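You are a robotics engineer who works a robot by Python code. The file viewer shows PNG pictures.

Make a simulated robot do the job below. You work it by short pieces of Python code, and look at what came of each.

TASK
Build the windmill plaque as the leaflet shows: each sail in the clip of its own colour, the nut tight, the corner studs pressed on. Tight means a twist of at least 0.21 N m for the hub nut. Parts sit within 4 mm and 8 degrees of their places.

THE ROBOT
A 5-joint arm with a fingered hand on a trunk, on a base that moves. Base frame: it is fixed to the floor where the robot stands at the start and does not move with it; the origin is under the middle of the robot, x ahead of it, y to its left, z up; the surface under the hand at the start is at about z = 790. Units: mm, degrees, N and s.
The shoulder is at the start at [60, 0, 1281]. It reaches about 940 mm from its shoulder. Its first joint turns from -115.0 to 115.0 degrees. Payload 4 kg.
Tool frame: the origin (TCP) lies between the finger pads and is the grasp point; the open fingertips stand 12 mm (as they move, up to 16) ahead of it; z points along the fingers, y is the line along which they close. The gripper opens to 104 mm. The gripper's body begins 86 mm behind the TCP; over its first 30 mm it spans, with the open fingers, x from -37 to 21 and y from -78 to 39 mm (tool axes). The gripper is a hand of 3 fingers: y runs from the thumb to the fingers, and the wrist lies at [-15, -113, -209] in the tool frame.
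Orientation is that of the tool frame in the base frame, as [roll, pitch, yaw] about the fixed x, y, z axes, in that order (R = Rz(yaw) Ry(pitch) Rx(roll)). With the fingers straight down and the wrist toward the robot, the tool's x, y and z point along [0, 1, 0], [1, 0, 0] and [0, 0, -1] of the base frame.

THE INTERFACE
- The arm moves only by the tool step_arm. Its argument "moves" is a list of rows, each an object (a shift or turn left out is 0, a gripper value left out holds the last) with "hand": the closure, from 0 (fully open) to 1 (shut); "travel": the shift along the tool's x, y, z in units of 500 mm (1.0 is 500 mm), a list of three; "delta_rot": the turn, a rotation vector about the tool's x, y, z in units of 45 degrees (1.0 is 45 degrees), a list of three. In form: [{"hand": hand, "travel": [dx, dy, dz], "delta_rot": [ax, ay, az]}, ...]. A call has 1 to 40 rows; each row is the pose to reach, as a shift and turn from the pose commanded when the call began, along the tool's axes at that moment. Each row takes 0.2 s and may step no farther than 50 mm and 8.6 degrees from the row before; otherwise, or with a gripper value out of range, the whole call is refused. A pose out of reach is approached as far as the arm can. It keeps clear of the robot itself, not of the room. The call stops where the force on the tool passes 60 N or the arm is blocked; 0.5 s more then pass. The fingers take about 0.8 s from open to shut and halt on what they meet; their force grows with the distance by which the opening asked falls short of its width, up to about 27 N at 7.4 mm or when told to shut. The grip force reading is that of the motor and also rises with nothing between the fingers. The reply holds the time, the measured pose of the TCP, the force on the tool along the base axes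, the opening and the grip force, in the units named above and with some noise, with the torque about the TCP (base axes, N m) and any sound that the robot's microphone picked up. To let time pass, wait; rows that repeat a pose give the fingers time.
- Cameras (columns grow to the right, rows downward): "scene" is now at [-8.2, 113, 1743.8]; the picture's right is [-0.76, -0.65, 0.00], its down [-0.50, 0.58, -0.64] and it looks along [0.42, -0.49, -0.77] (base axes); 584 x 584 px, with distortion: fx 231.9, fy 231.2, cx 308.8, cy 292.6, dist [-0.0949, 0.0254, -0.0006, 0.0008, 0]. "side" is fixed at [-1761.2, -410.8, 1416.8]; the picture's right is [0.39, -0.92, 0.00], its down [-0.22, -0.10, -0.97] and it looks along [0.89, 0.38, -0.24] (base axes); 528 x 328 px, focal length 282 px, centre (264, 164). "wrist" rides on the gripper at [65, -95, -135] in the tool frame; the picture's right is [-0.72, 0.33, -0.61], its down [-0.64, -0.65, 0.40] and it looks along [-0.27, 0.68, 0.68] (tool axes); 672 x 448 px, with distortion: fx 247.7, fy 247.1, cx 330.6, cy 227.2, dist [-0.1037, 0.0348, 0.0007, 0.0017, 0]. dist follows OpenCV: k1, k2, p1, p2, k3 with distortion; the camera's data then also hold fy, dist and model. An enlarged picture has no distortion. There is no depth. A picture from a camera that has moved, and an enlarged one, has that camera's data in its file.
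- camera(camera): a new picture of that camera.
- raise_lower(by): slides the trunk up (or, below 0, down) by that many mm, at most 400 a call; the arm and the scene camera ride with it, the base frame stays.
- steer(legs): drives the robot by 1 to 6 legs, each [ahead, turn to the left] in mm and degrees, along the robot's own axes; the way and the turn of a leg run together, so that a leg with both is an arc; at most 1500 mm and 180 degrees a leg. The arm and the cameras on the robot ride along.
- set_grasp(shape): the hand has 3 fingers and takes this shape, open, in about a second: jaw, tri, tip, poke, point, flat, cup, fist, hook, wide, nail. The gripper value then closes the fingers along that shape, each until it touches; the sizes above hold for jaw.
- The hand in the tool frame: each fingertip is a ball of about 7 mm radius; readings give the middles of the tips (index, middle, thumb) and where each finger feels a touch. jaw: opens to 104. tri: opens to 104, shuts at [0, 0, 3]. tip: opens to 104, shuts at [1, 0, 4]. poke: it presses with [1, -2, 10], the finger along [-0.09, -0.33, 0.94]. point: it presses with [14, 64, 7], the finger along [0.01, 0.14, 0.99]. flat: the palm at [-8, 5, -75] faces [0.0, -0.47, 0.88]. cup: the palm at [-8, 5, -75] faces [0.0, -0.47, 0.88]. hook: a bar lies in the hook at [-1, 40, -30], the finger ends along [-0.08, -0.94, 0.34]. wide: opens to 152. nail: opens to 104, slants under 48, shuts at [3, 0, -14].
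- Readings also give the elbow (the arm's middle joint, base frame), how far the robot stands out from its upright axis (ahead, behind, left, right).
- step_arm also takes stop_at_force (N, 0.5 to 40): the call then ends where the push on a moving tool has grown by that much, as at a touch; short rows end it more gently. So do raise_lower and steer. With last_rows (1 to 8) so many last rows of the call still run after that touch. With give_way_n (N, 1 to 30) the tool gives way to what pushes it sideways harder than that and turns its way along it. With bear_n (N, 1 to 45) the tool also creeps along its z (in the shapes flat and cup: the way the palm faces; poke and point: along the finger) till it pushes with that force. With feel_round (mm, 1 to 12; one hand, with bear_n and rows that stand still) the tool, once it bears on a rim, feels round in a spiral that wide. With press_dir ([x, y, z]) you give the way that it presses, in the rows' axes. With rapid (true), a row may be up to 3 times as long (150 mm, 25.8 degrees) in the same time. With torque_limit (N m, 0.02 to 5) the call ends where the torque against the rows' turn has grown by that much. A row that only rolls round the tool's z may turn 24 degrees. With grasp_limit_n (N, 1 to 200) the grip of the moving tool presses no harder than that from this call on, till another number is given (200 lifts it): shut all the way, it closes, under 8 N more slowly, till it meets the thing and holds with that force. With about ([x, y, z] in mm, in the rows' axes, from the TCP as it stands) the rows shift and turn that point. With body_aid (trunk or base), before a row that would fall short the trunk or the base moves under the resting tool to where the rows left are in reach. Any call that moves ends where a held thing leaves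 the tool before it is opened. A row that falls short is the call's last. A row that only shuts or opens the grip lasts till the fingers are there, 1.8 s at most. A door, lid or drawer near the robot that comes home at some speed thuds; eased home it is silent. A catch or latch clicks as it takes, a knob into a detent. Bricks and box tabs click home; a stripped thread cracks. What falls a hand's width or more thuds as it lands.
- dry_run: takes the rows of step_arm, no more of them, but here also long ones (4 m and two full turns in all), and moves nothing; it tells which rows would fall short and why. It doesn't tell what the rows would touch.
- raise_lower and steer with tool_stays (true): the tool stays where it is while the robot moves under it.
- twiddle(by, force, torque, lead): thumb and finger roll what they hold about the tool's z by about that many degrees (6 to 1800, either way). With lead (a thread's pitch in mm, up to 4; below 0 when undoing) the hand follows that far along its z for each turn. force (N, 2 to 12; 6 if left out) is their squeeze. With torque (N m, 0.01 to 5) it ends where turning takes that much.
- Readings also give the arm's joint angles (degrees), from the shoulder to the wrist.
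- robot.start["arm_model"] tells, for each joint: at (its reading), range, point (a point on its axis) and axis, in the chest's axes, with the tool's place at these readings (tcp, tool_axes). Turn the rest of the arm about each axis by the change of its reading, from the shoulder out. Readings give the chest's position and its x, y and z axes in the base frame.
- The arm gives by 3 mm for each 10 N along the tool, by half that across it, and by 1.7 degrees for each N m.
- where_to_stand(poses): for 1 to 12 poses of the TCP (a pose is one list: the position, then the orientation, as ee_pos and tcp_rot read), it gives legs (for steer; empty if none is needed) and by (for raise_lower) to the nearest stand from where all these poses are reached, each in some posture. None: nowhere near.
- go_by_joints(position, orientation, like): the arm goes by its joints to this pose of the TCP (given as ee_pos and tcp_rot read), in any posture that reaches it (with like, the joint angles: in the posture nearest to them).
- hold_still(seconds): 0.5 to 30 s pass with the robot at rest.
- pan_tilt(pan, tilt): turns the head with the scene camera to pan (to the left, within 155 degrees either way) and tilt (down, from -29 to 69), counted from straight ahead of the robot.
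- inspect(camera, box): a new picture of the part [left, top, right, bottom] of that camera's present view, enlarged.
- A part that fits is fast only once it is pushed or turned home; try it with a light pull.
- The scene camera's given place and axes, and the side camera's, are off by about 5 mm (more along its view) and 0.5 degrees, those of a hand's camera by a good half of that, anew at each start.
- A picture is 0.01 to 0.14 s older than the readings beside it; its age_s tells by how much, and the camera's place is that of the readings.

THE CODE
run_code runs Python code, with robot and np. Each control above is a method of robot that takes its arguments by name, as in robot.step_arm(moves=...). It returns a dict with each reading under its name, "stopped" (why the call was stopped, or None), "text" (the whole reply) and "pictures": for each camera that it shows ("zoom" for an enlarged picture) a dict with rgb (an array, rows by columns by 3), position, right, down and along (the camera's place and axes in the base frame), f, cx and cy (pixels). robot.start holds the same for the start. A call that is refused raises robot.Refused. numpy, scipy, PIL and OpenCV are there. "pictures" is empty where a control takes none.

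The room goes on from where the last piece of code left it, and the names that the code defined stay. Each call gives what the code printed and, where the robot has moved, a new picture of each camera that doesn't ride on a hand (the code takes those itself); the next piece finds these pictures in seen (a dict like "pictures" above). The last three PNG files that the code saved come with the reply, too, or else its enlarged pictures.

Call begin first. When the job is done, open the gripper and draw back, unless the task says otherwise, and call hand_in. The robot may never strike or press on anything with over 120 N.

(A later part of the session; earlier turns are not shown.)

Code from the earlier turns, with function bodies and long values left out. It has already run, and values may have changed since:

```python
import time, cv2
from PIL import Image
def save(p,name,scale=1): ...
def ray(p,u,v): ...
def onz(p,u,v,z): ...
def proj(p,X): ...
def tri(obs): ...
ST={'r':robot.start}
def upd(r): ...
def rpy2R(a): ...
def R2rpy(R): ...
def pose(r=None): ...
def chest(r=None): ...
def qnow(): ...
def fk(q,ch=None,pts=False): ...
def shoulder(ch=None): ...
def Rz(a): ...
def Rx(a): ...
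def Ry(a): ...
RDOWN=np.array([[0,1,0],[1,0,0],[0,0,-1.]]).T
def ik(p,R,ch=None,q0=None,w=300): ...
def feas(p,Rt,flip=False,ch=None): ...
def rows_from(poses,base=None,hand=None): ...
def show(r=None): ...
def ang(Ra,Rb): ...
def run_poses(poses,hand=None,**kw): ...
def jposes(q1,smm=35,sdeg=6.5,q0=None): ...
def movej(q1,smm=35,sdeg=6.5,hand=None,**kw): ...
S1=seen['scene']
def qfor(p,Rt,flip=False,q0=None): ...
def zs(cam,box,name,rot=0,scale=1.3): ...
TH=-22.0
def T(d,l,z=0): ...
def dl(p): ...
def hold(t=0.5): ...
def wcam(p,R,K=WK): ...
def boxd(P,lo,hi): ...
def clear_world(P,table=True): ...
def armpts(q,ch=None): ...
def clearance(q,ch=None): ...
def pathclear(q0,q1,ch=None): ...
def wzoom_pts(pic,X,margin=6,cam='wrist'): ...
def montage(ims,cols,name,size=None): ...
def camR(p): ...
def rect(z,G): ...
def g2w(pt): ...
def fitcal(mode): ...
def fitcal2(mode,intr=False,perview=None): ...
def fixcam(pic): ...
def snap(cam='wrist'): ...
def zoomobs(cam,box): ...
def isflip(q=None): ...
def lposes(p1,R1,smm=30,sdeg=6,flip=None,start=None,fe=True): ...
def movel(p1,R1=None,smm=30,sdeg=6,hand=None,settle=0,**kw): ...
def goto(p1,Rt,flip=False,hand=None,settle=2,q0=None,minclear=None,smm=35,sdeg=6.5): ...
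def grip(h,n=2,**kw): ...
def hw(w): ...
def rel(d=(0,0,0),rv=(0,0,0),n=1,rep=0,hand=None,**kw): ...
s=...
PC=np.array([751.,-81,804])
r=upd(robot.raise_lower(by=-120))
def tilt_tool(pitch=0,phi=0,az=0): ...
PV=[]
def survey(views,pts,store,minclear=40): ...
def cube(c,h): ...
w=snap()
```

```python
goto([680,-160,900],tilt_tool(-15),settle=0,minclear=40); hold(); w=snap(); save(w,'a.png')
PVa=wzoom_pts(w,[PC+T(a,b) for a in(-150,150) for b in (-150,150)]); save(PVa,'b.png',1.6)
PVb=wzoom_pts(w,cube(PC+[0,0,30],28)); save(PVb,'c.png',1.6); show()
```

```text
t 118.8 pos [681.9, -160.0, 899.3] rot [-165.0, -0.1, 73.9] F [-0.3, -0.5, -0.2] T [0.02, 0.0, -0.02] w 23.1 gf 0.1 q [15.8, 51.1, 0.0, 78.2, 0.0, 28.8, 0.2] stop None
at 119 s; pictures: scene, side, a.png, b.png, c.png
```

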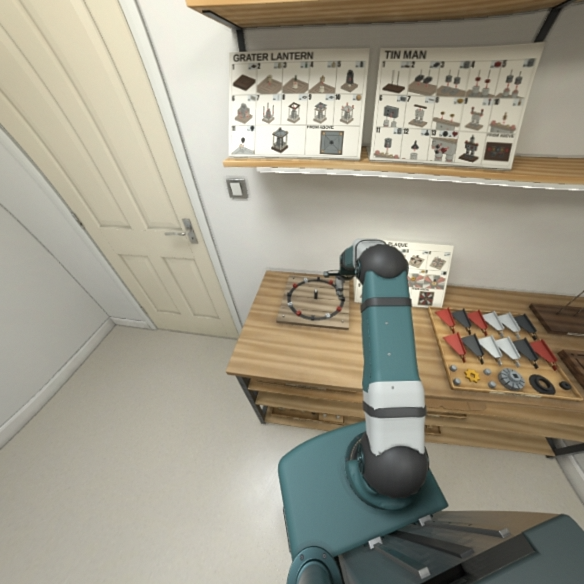

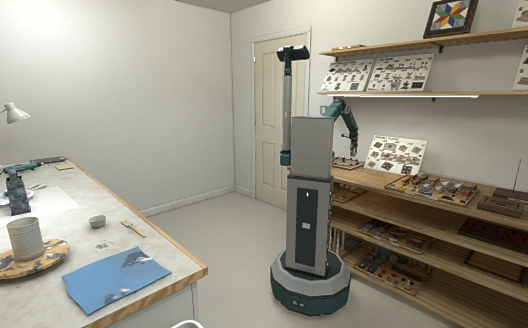

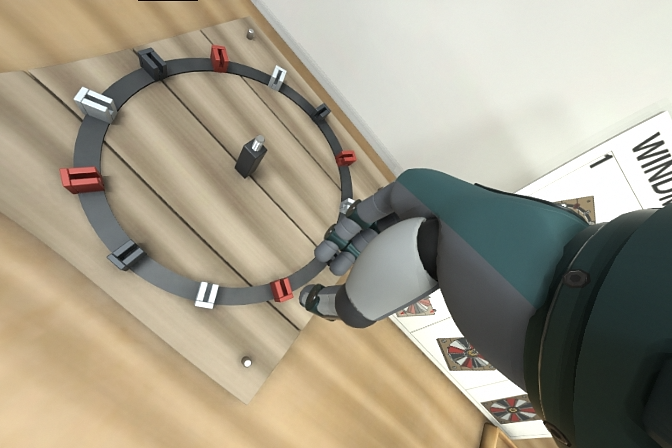

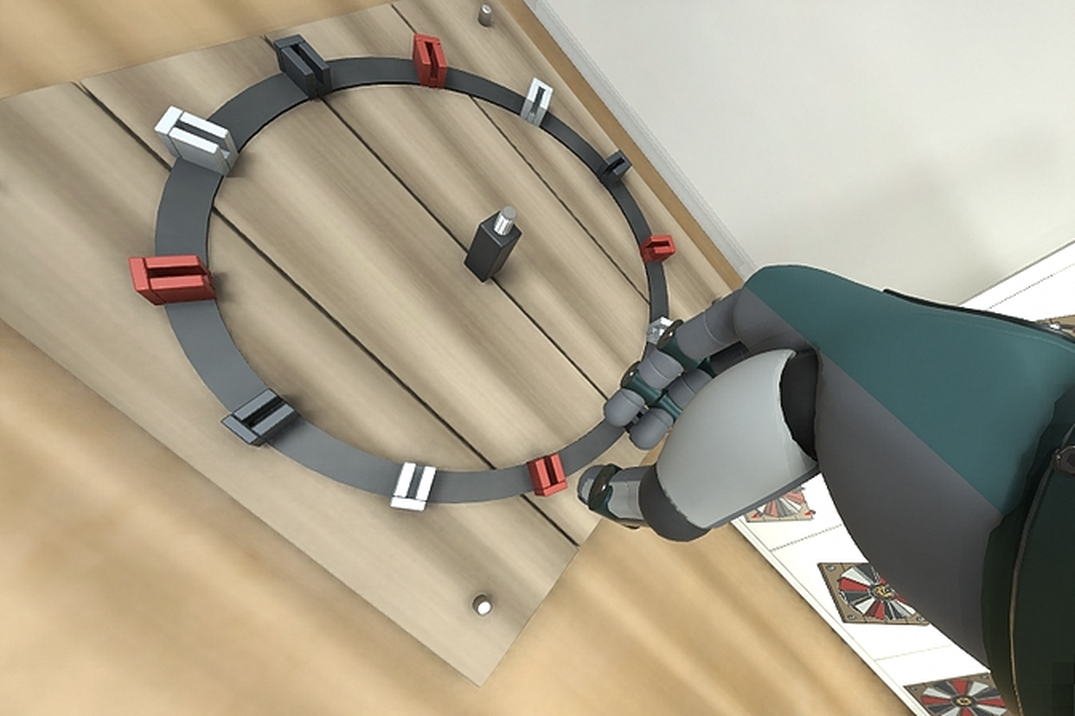

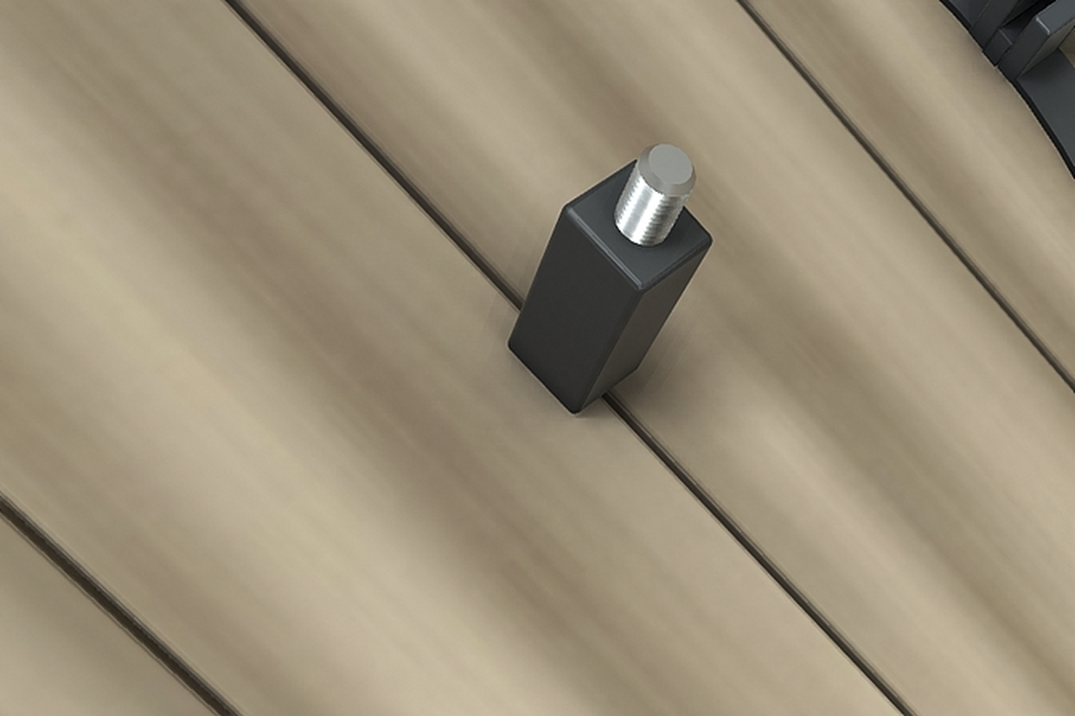

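```python
def grid(pic,name=None,scale=1.0,step=50):
    im=pic['rgb'] if isinstance(pic,dict) else pic
    im=cv2.resize(im,None,fx=scale,fy=scale,interpolation=cv2.INTER_CUBIC) if scale!=1 else im.copy()
    if name: Image.fromarray(im).save(name)
    return im
def clipc(a,r=135,z=815): return np.array([PC[0],PC[1],0])+T(r*np.cos(np.radians(a)),r*np.sin(np.radians(a)),z)
def zat(w,X,h=37,cam='wrist'):
    u=proj(w,X)[0]; H,W=w['rgb'].shape[:2]; k=W/H
    cx=np.clip(u[0],h*k,W-h*k); cy=np.clip(u[1],h,H-h)
    return zoomobs(cam,[cx-h*k,cy-h,cx+h*k,cy+h])
V1=dict(w=w,all=PVa,post=PVb,c={a:zat(w,clipc(a)) for a in (60,120,150,180,210,240)})
goto([600,-110,880],tilt_tool(5),settle=0,minclear=40); hold(); w=snap()
V2=dict(w=w,all=wzoom_pts(w,[PC+T(a,b) for a in(-150,150) for b in (-150,150)]),post=zat(w,PC+[0,0,30]),c={a:zat(w,clipc(a)) for a in (60,120,150,180,210,240)})
montage([V1['c'][150]['rgb'],V1['c'][210]['rgb'],V2['c'][150]['rgb'],V2['c'][210]['rgb']],2,'a.png')
save(V2['all'],'b.png',1.6); save(V2['post'],'c.png',1.6)
```

```text
at 121 s; pictures: scene, side, a.png, b.png, c.png
```

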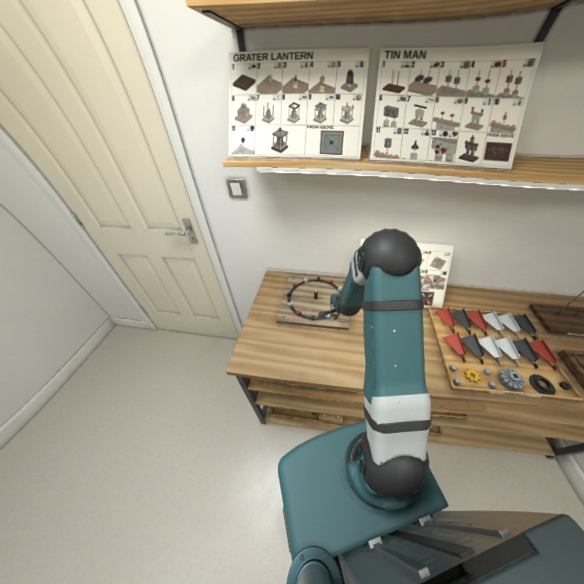

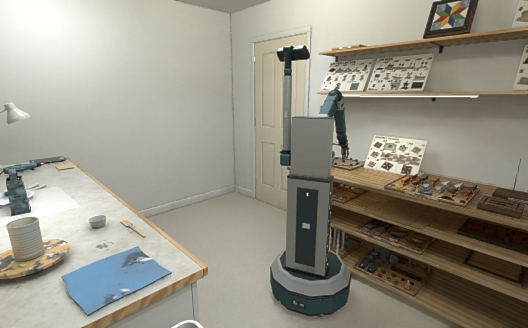

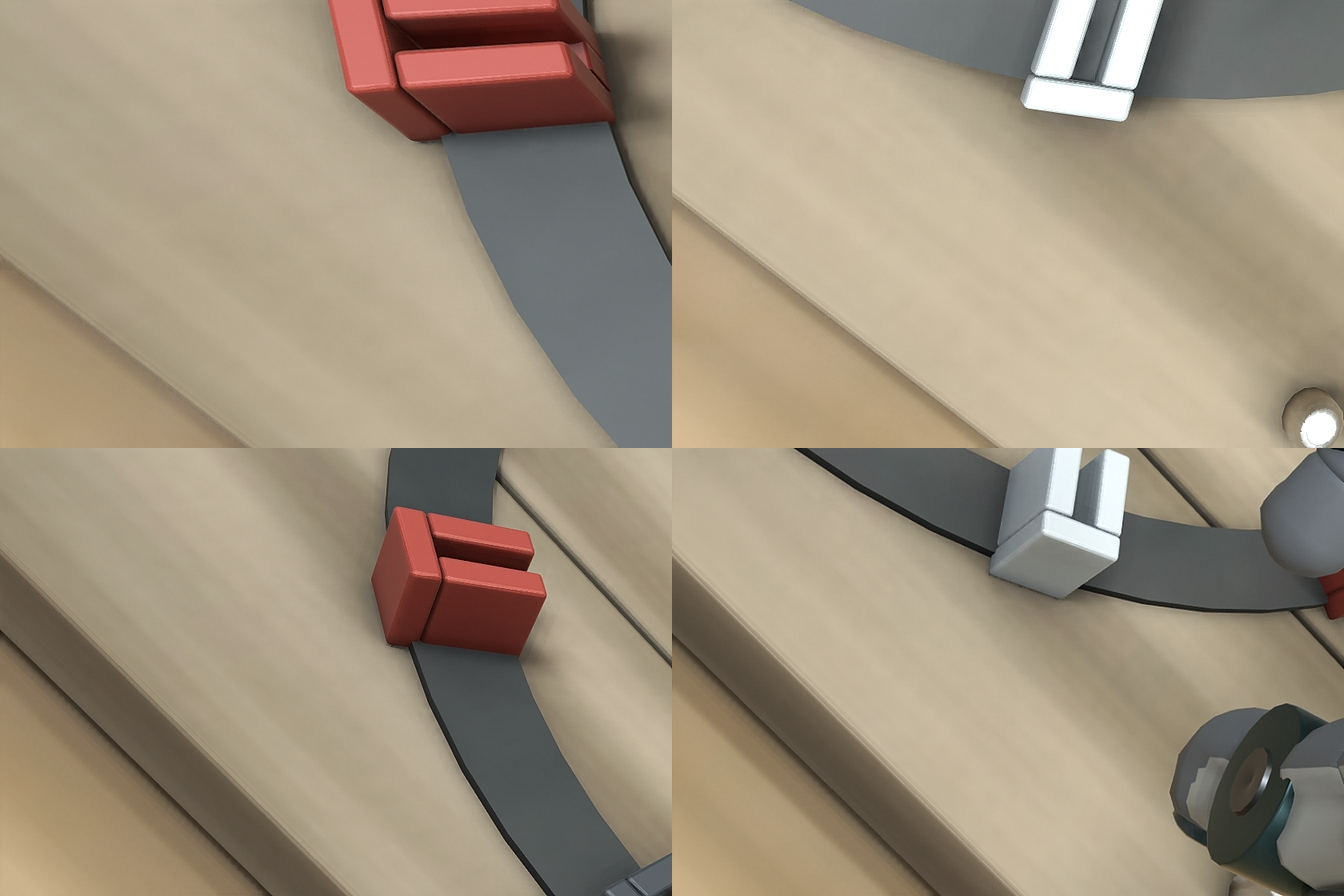

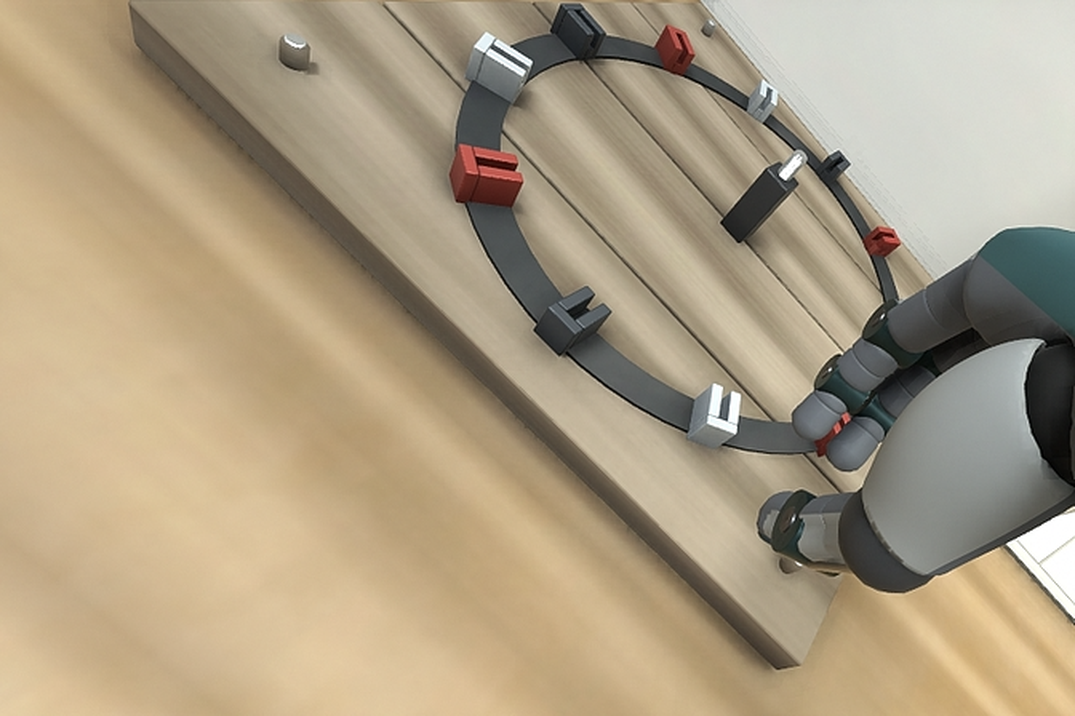

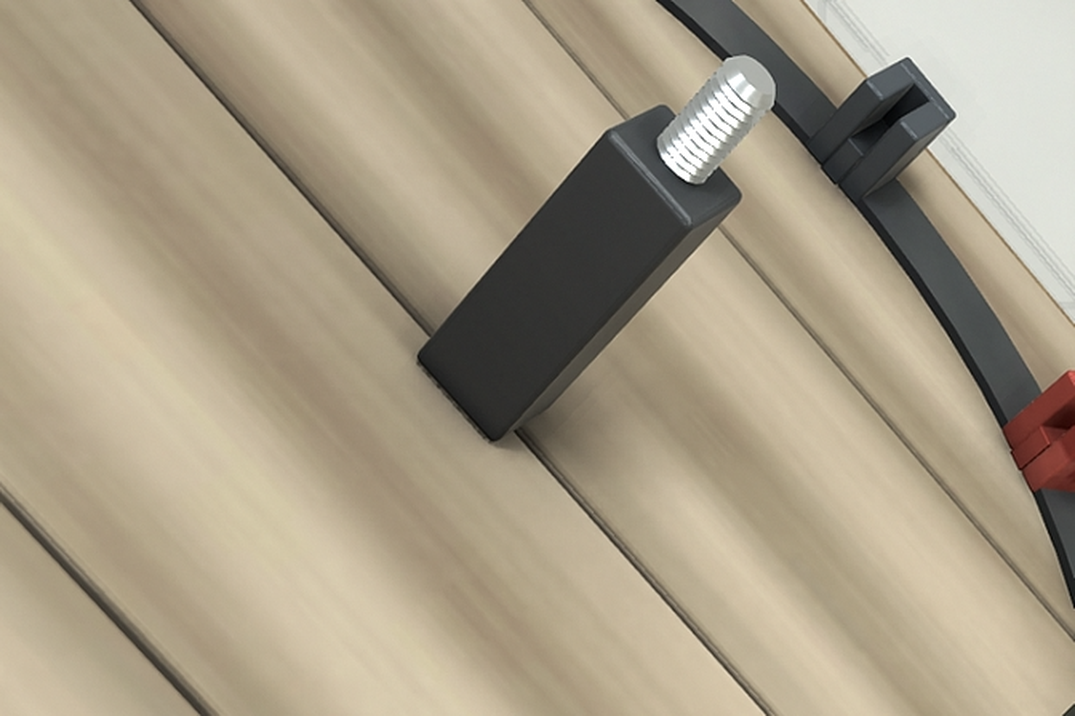

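```python
def t2(name,a,b):
    X,e=tri([a,b]); print(name,dl(X),e); return X
k=1.6
P1,P2=V1['post'],V2['post']
tt=t2('thread top',(P1,668/k,167/k),(P2,752/k,78/k))
a=t2('post top FL',(P1,565/k,207/k),(P2,609/k,128/k))
b=t2('post top FR',(P1,641/k,290/k),(P2,692/k,229/k))
c=t2('post top BR',(P1,713/k,240/k),(P2,741/k,197/k))
t2('post bot FL',(P1,508/k,346/k),(P2,417/k,357/k))
t2('post bot FR',(P1,576/k,414/k),(P2,494/k,443/k))
A1,A2=V1['c'][150],V2['c'][150]
t2('150 outer top R',(A1,351,94),(A2,410,578-448))
t2('150 inner top R',(A1,573,77),(A2,546,595-448))
t2('150 inner top R slot',(A1,569,42),(A2,542,574-448))
t2('150 inner bot R',(A1,613,121),(A2,520,656-448))
t2('150 wall top R',(A1,399,85),(A2,443,582-448))
B1,B2=V1['c'][210],V2['c'][210]
t2('210 outer top L',(B1,1022-672,107),(B2,1041-672,531-448))
t2('210 outer top R',(B1,1128-672,121),(B2,1116-672,560-448))
t2('210 slot end L',(B1,1071-672,79),(B2,1074-672,517-448))
t2('210 slot end R',(B1,1097-672,83),(B2,1094-672,527-448))
a1,a2=V1['all'],V2['all']
t2('corner FR top',(a1,480/k,686/k),(a2,800/k,665/k))
t2('pin BL',(a1,486/k,8/k),(a2,711/k,23/k))
for n,uv in {'pinFL':(293,39)}.items(): print(n,dl(onz(a2,uv[0]/k,uv[1]/k,815)))
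print('pinFR',dl(onz(a1,484/k,607/k,815)))
```

```text
thread top [746.69 213.6  872.12] [0.32, 0.32]
post top FL [739.38 221.25 856.56] [0.4, 0.4]
post top FR [739.32 205.89 856.13] [0.05, 0.05]
post top BR [754.49 205.9  855.88] [0.33, 0.33]
post bot FL [739.09 221.09 810.66] [0.3, 0.3]
post bot FR [739.45 205.86 810.3 ] [0.27, 0.27]
150 outer top R [622.66 279.01 826.86] [0.01, 0.01]
150 inner top R [639.37 268.86 828.04] [0.21, 0.21]
150 inner top R slot [642.11 272.72 827.89] [0.14, 0.14]
150 inner bot R [639.46 268.74 812.17] [0.07, 0.07]
150 wall top R [626.58 277.04 827.19] [0.3, 0.3]
210 outer top L [620.87 151.13 828.33] [0.34, 0.34]
210 outer top R [627.96 138.96 827.71] [0.54, 0.54]
210 slot end L [627.4  148.94 828.33] [0.24, 0.24]
210 slot end R [629.11 145.65 828.05] [0.05, 0.05]
corner FR top [585.95  56.64 808.97] [0.23, 0.23]
pin BL [884.59 347.12 816.21] [0.19, 0.19]
pinFL [619.22 352.14 815.  ]
pinFR [612.7   81.79 815.  ]
at 121 s; pictures: none, as the robot has not moved
```

```python
goto([430,-60,960],tilt_tool(0),settle=0,minclear=40)
r=upd(robot.pan_tilt(pan=30,tilt=65)); s=snap('scene'); save(s,'a.png',1.6); SA=s
r=upd(robot.pan_tilt(pan=-75,tilt=60)); s=snap('scene'); save(s,'b.png',1.6); SB=s
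print(r['stands out'],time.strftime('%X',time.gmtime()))
zs('side',[240,170,450,328],'c.png',0,1.8);
```

```text
Traceback (most recent call last):
  File "code24", line 2, in <module>
    goto([430,-60,960],tilt_tool(0),settle=0,minclear=40)
    ~~~~^^^^^^^^^^^^^^^^^^^^^^^^^^^^^^^^^^^^^^^^^^^^^^^^^
  File "code16", line 25, in goto
    assert ep<1 and er<0.6,('IK',ep,er,q)
           ^^^^^^^^^^^^^^^
AssertionError: ('IK', np.float64(0.14940313975437977), np.float64(2.1307730332779253), array([ 11.48,   7.05, 147.  ,  -8.93,  -0.13]))
at 121 s; pictures: none, as the robot has not moved
```

```python
goto([480,-60,950],tilt_tool(0),settle=0,minclear=40)
r=upd(robot.pan_tilt(pan=30,tilt=65)); s=snap('scene'); save(s,'a.png',1.6); SA=s
r=upd(robot.pan_tilt(pan=-75,tilt=60)); s=snap('scene'); save(s,'b.png',1.6); SB=s
print(r['stands out'])
zs('side',[240,170,450,328],'c.png',0,1.8);
```

```text
[533.0, 286.0, 326.0, 326.0]
at 126 s; pictures: scene, side, a.png, b.png, c.png
```

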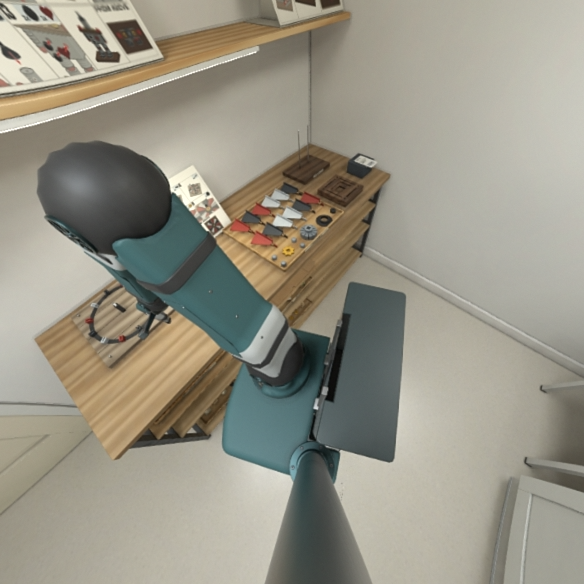

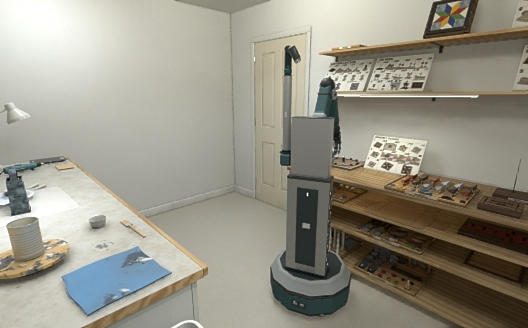

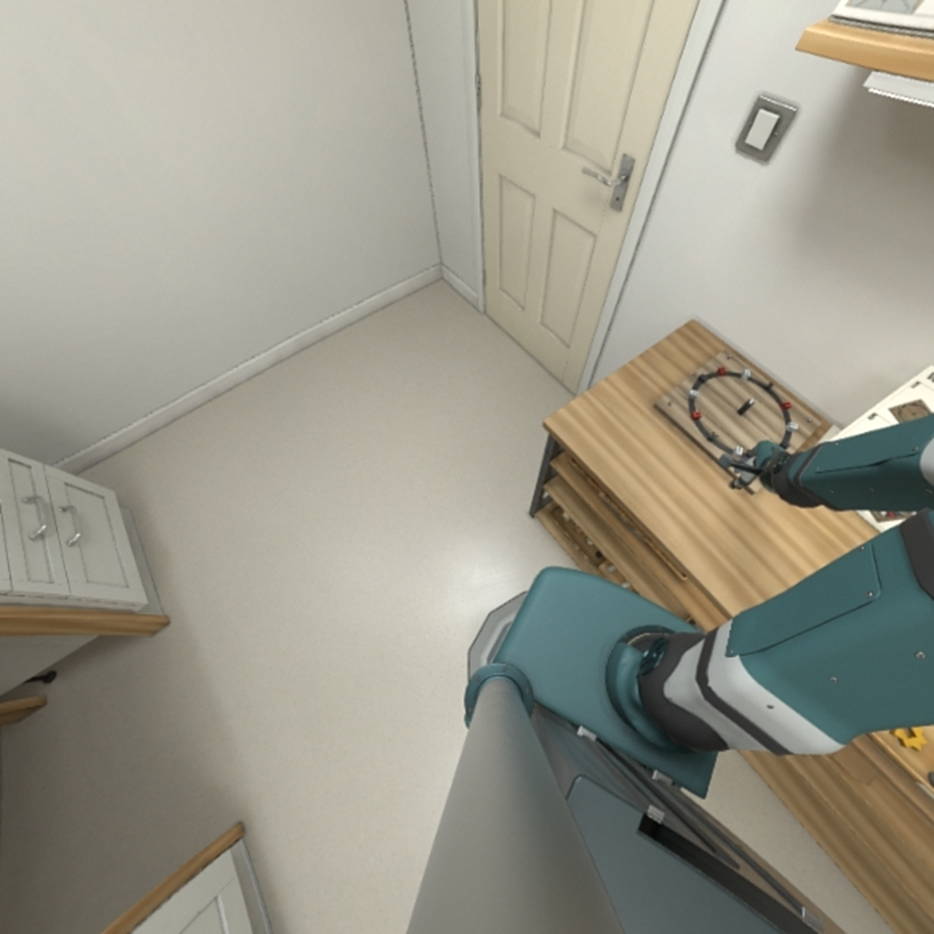

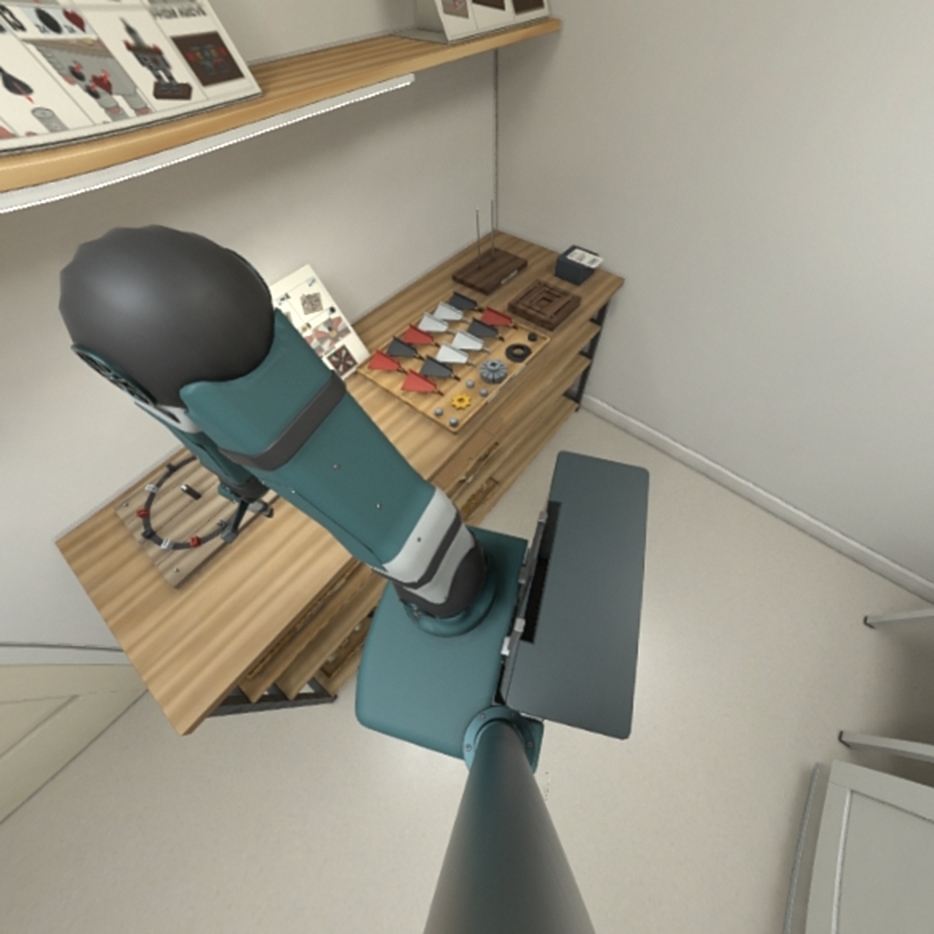

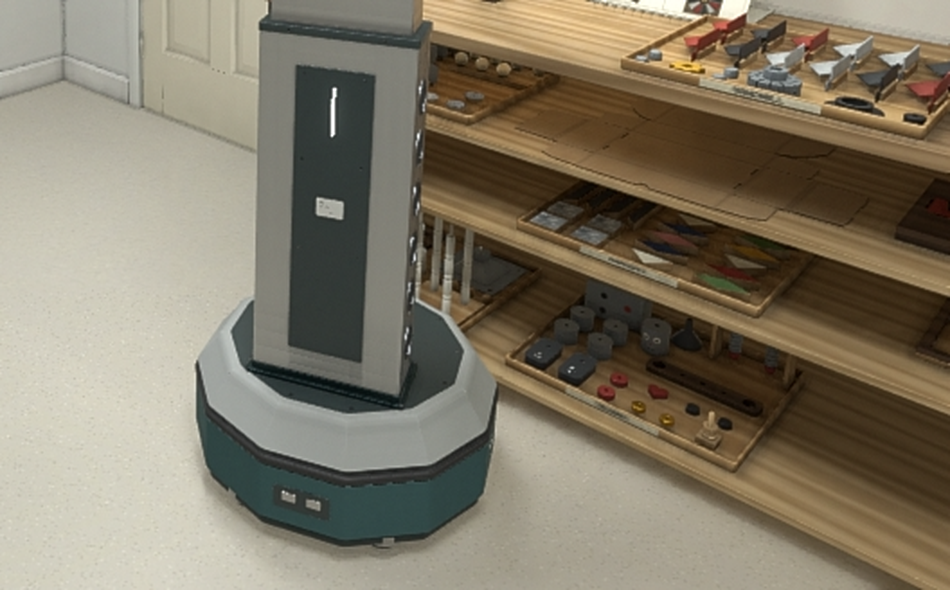

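```python
k=1.6
for n,(u,v,z) in dict(tFL=(544,423,790),tBL=(693,319,790),tF=(720,612,790),leg=(533,516,0),corner=(442,278,0),doorR=(578,395,0),doorL=(484,312,0),lwall=(80,472,0),bench1=(170,620,900),bench2=(243,825,900),baseL=(468,660,200),plate=(545,568,1020)).items(): print(n,dl(onz(SA,u/k,v/k,z)))
for n,(u,v,z) in dict(tFL=(184,728,790),tFR=(623,279,790),tBR=(498,231,790),tF=(430,475,790),legR=(577,410,0),legL=(333,700,0),rwall=(582,405,0),rwall2=(900,590,0),stool=(868,625,0),stool2=(843,740,0),cab=(820,762,0),trayFL=(455,432,802),trayFR=(551,337,802)).items(): print(n,dl(onz(SB,u/k,v/k,z)))
print('handle',dl(tri([(SA,627/k,180/k),(S1,199,252)])[0]))
for u,v in [(345+235/4.3,0)]: pass
z=zoomobs('side',[240,170,450,328]); kk=1.8
for n,(u,v,h) in dict(lowshelf1=(520,385,110),lowshelf2=(900,550,110),baseR=(497,400,170),baseL=(197,370,170),top1=(440,40,790),top2=(940,150,790)).items(): print(n,dl(onz(z,u/kk,v/kk,h)))
```

```text
tFL [324.17 500.95 790.  ]
tBL [939.07 501.36 790.  ]
tF [312.88 -72.91 790.  ]
leg [365.63 476.32   0.  ]
corner [ 945.42 2040.29    0.  ]
doorR [983.16 832.02   0.  ]
doorL [ 966.66 1622.62    0.  ]
lwall [-1316.78  2066.02     0.  ]
bench1 [-541.66  563.1   900.  ]
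bench2 [-548.2   204.95  900.  ]
baseL [-197.31  183.78  200.  ]
plate [  38.67  216.31 1020.  ]
tFL [326.28 521.56 790.  ]
tFR [  307.44 -1227.97   790.  ]
tBR [  883.19 -1221.82   790.  ]
tF [ 315.11 -176.37  790.  ]
legR [  333.45 -1222.28     0.  ]
legL [350.41 527.11  -0.  ]
rwall [  329.24 -1270.2      0.  ]
rwall2 [-1358.8  -1238.79     0.  ]
stool [-1263.92  -990.14     0.  ]
stool2 [-1259.65  -495.46     0.  ]
cab [-1205.17  -375.89     0.  ]
trayFL [ 343.31 -308.21  802.  ]
trayFR [ 340.46 -772.15  802.  ]
handle [ 850.02  817.03 1080.77]
lowshelf1 [ 316.73 -218.88  110.  ]
lowshelf2 [ 351.03 -856.81  110.  ]
baseR [ 161.66 -248.29  170.  ]
baseL [-169.04  210.61  170.  ]
top1 [291.55  -4.26 790.  ]
top2 [ 342.42 -811.37  790.  ]
at 126 s; pictures: 236_zoom.png
```

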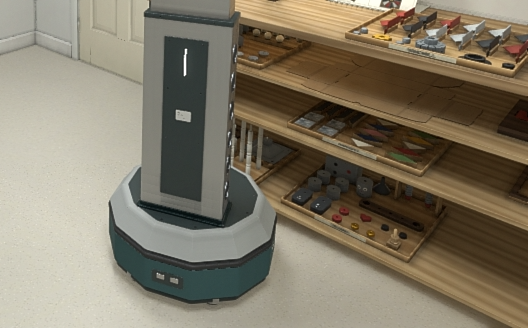

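```python
r=upd(robot.pan_tilt(pan=140,tilt=50)); SC=snap('scene'); save(SC,'a.png',1.6)
```

```text
at 129 s; pictures: scene, side, a.png
```

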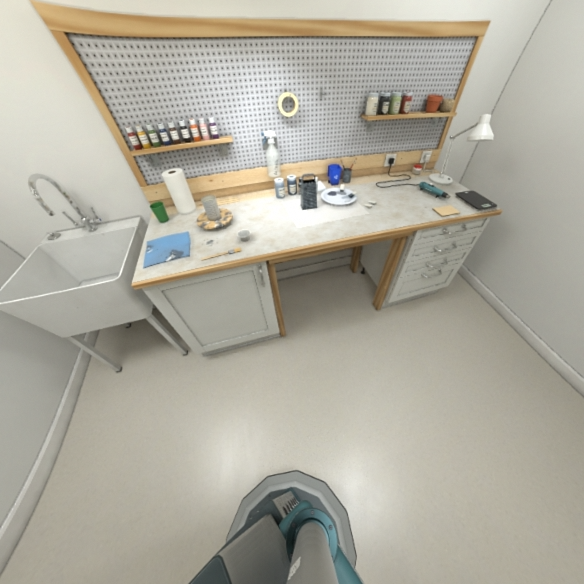

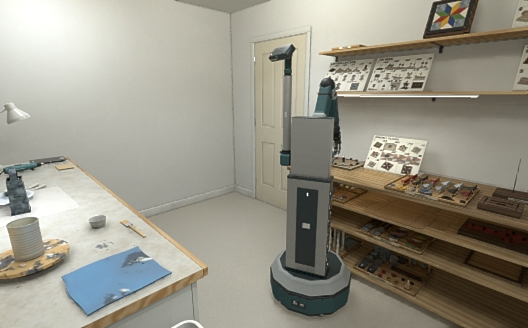

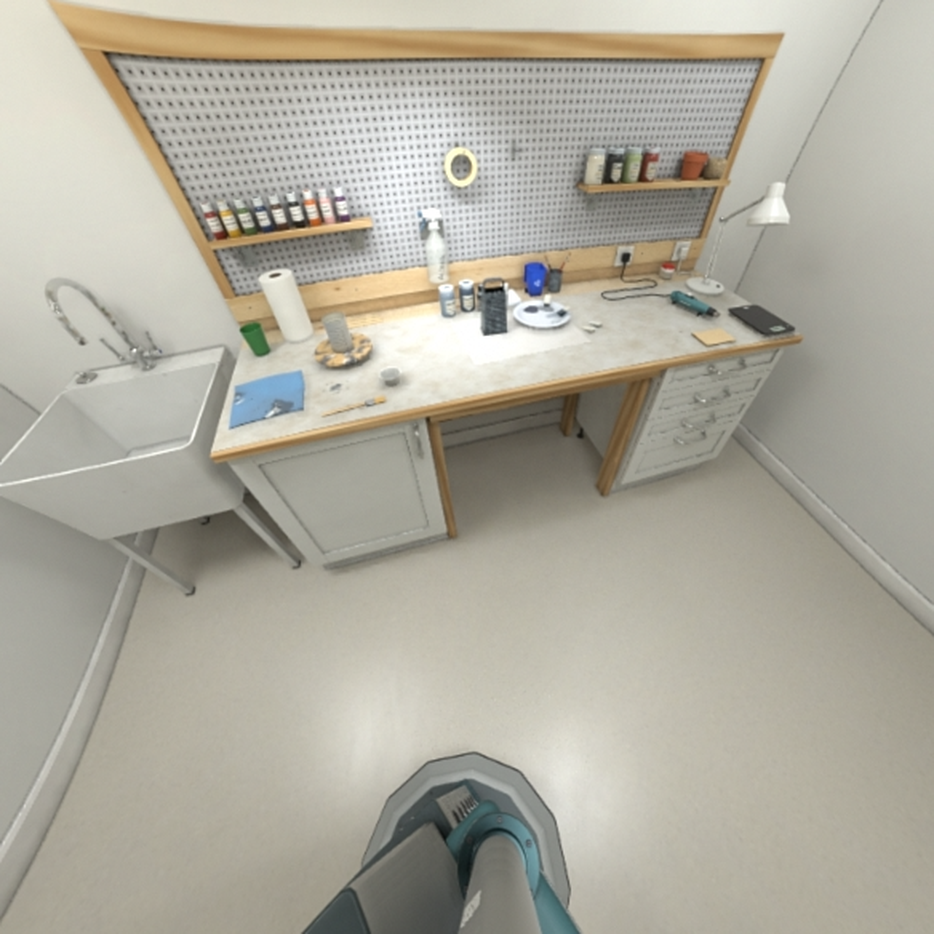

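```python
def base():
    cp,cR=chest(); c=dl(cp); return c[0],c[1],(np.degrees(np.arctan2(cR[1,0],cR[0,0]))-TH+180)%360-180
def wrap(a): return (a+180)%360-180
def base_clear(d,l):
    P=np.array([[d,l,0.]])
    return min(boxd(P,[312,-1270,-1],[940,505,1])[0],850-d,l+1235,d+1150)
def leg(a,t):
    if abs(a)<2 and abs(t)<0.3: return
    r=upd(robot.steer(legs=[[float(a),float(t)]]))
    if r['stopped']: print('STEER STOP',r['stopped']); raise RuntimeError('steer')
def line_to(d,l,prefer=90):
    d0,l0,h0=base(); dist=np.hypot(d-d0,l-l0)
    if dist<8: return
    h=np.degrees(np.arctan2(l-l0,d-d0)); sg=1
    if abs(wrap(h+180-prefer))<abs(wrap(h-prefer)): h=wrap(h+180); sg=-1
    leg(0,wrap(h-h0))
    d0,l0,h0=base(); leg(sg*dist,0)
def drive(d,l,h=0,via=(),prefer=80,turnr=350):
    d0,l0,h0=base(); b=0
    while base_clear(d0-b*np.cos(np.radians(h0)),l0-b*np.sin(np.radians(h0)))<turnr and b<300: b+=5
    leg(-b,0)
    b=0
    while base_clear(d-b*np.cos(np.radians(h)),l-b*np.sin(np.radians(h)))<turnr and b<300: b+=5
    for v in via: line_to(*v[:2],prefer=v[2] if len(v)>2 else prefer)
    line_to(d-b*np.cos(np.radians(h)),l-b*np.sin(np.radians(h)),prefer)
    leg(0,wrap(h-base()[2]))
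    d0,l0,h0=base(); leg((d-d0)*np.cos(np.radians(h0))+(l-l0)*np.sin(np.radians(h0)),0)
    print('base',np.round(base(),1),ST['r']['robot x, y, heading'],ST['r']['chest position'],'t',ST['r']['time_s'])
upd(robot.pan_tilt(pan=0,tilt=55))
t0=time.time(); print(base()); drive(-20,-420,0); print(time.time()-t0); show()
```

```text
(np.float64(1.410439374418276), np.float64(0.24629407441224058), np.float64(22.0))
base [ -21.7 -422.     2. ] [-176.8, -384.9, -19.8] [-178.2, -383.1, 1143.3] t 144.4
6.865676403045654
t 144.4 pos [252.4, -604.7, 947.5] rot [179.9, 0.2, 60.1] F [-0.6, 0.5, -0.9] T [0.02, 0.0, 0.01] w 23.1 gf 0.0 q [10.2, 14.9, 0.0, 139.7, 0.0, -11.6, -0.3] stop None
at 144 s; pictures: scene, side
```

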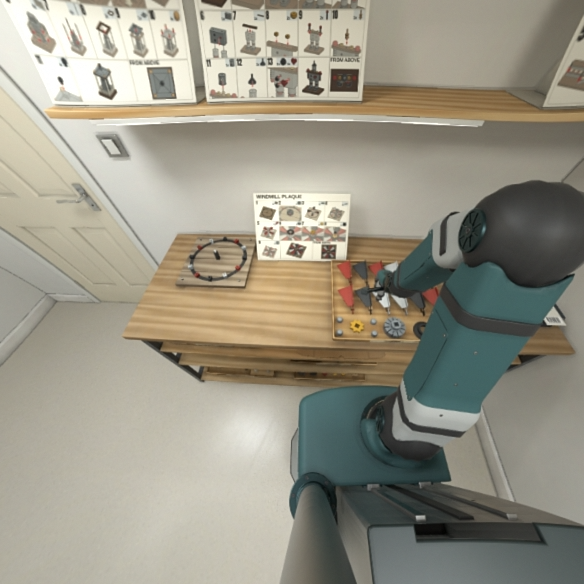

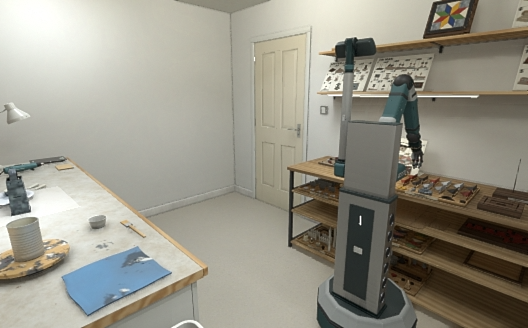

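```python
goto(T(490,-640,900),tilt_tool(-20,0,-40),settle=0,minclear=40); hold(); w=snap(); save(w,'a.png',1.5); TW1=w
HUB=T(400,-565,810)
T1=dict(w=w,hub=zat(w,HUB,45),sails=wzoom_pts(w,[T(a,b,815) for a in (470,600) for b in (-340,-480)]))
save(T1['hub'],'b.png',1.6); save(T1['sails'],'c.png',1.6)
```

```text
at 146 s; pictures: scene, side, a.png, b.png, c.png
```

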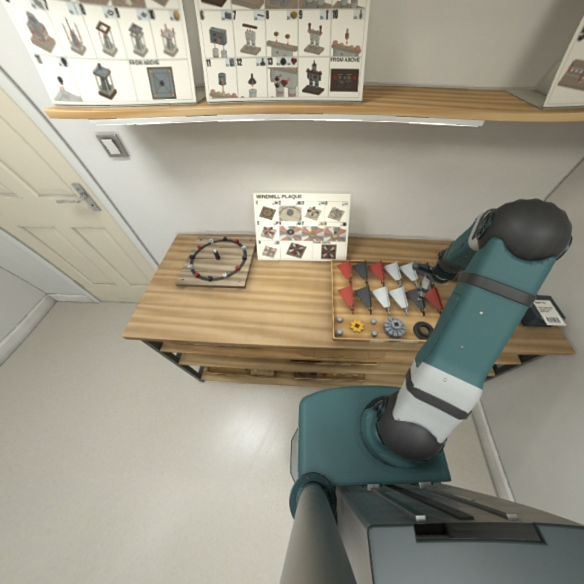

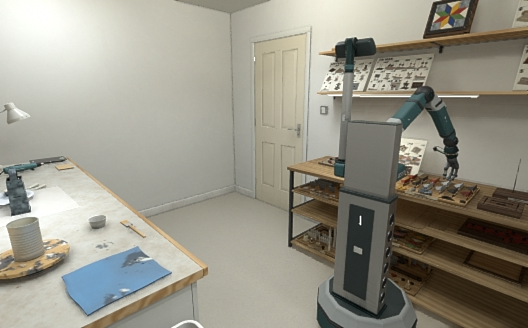

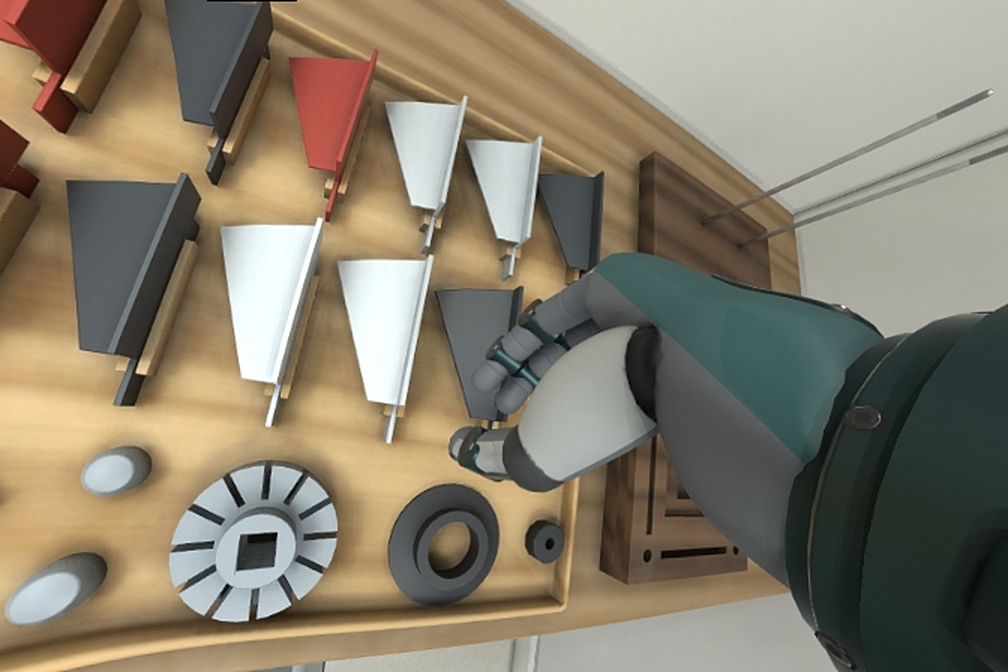

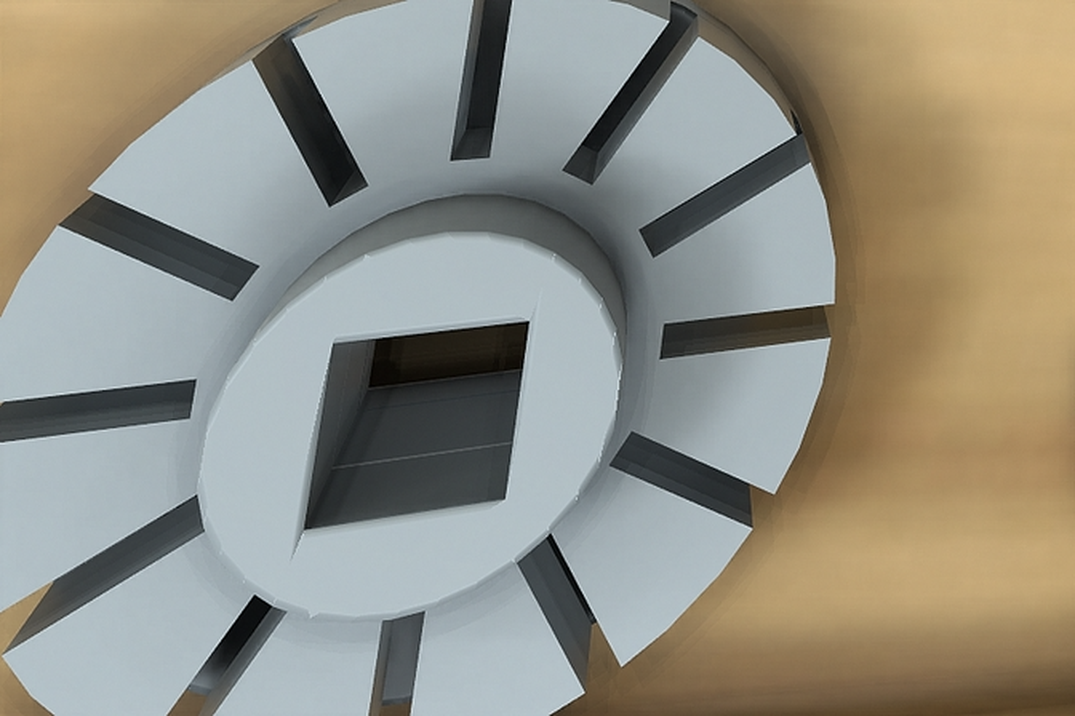

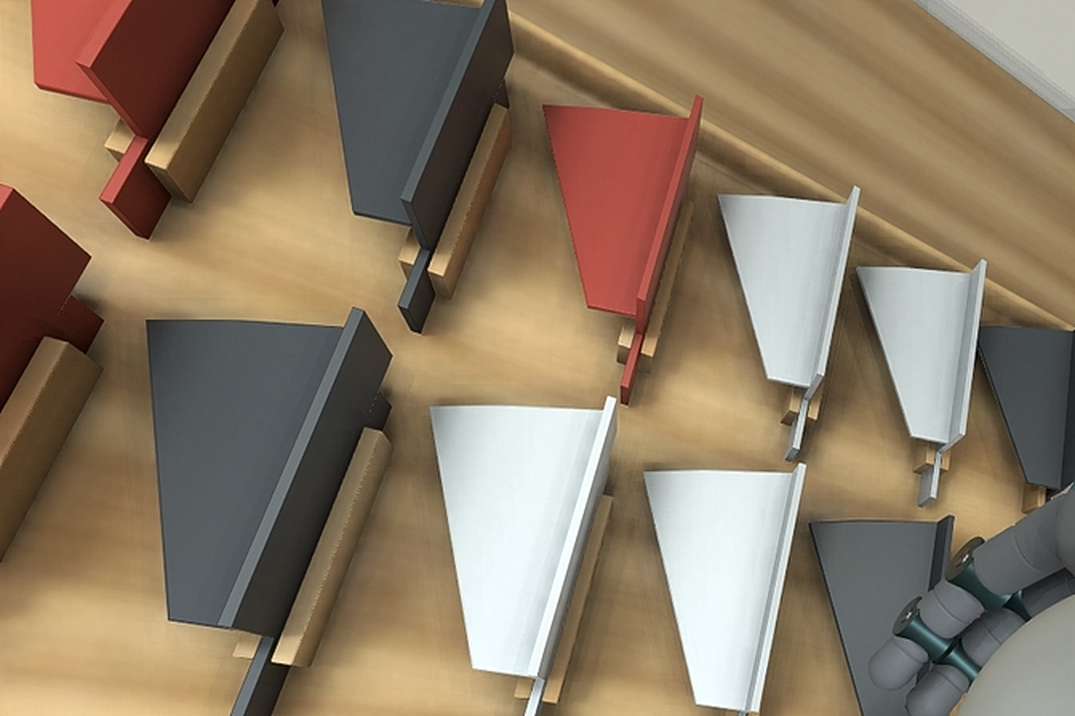

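```python
print(dl(onz(w,120/1.5,280/1.5,830)),dl(onz(w,257/1.5,550/1.5,828)))
HUB=onz(w,257/1.5,550/1.5,828)
def sailbox(d0,l0): return [T(d0+a,l0+b,z) for a in (-5,130) for b in (-8,60) for z in (795,840)]
SV=[]
T1['hub']=wzoom_pts(w,cube(HUB-[0,0,10],36),margin=0)
T1['s']=wzoom_pts(w,[T(a,b,z) for a in (465,600) for b in (-470,-400) for z in (795,840)],margin=0)
goto(T(540,-560,905),tilt_tool(-10,0,-30),settle=0,minclear=40); hold(); w=snap()
T2=dict(w=w,s=wzoom_pts(w,[T(a,b,z) for a in (465,600) for b in (-400,-330) for z in (795,840)],margin=0))
goto(T(520,-380,890),tilt_tool(-5,0,-20),settle=0,minclear=40); hold(); w=snap()
T3=dict(w=w,s=wzoom_pts(w,[T(a,b,z) for a in (465,600) for b in (-400,-330) for z in (795,840)],margin=0))
save(T2['s'],'a.png',1.6); save(T3['s'],'b.png',1.6); save(T1['s'],'c.png',1.6)
```

```text
[ 524.56 -463.9   830.  ] [ 399.68 -554.52  828.  ]
at 150 s; pictures: scene, side, a.png, b.png, c.png
```

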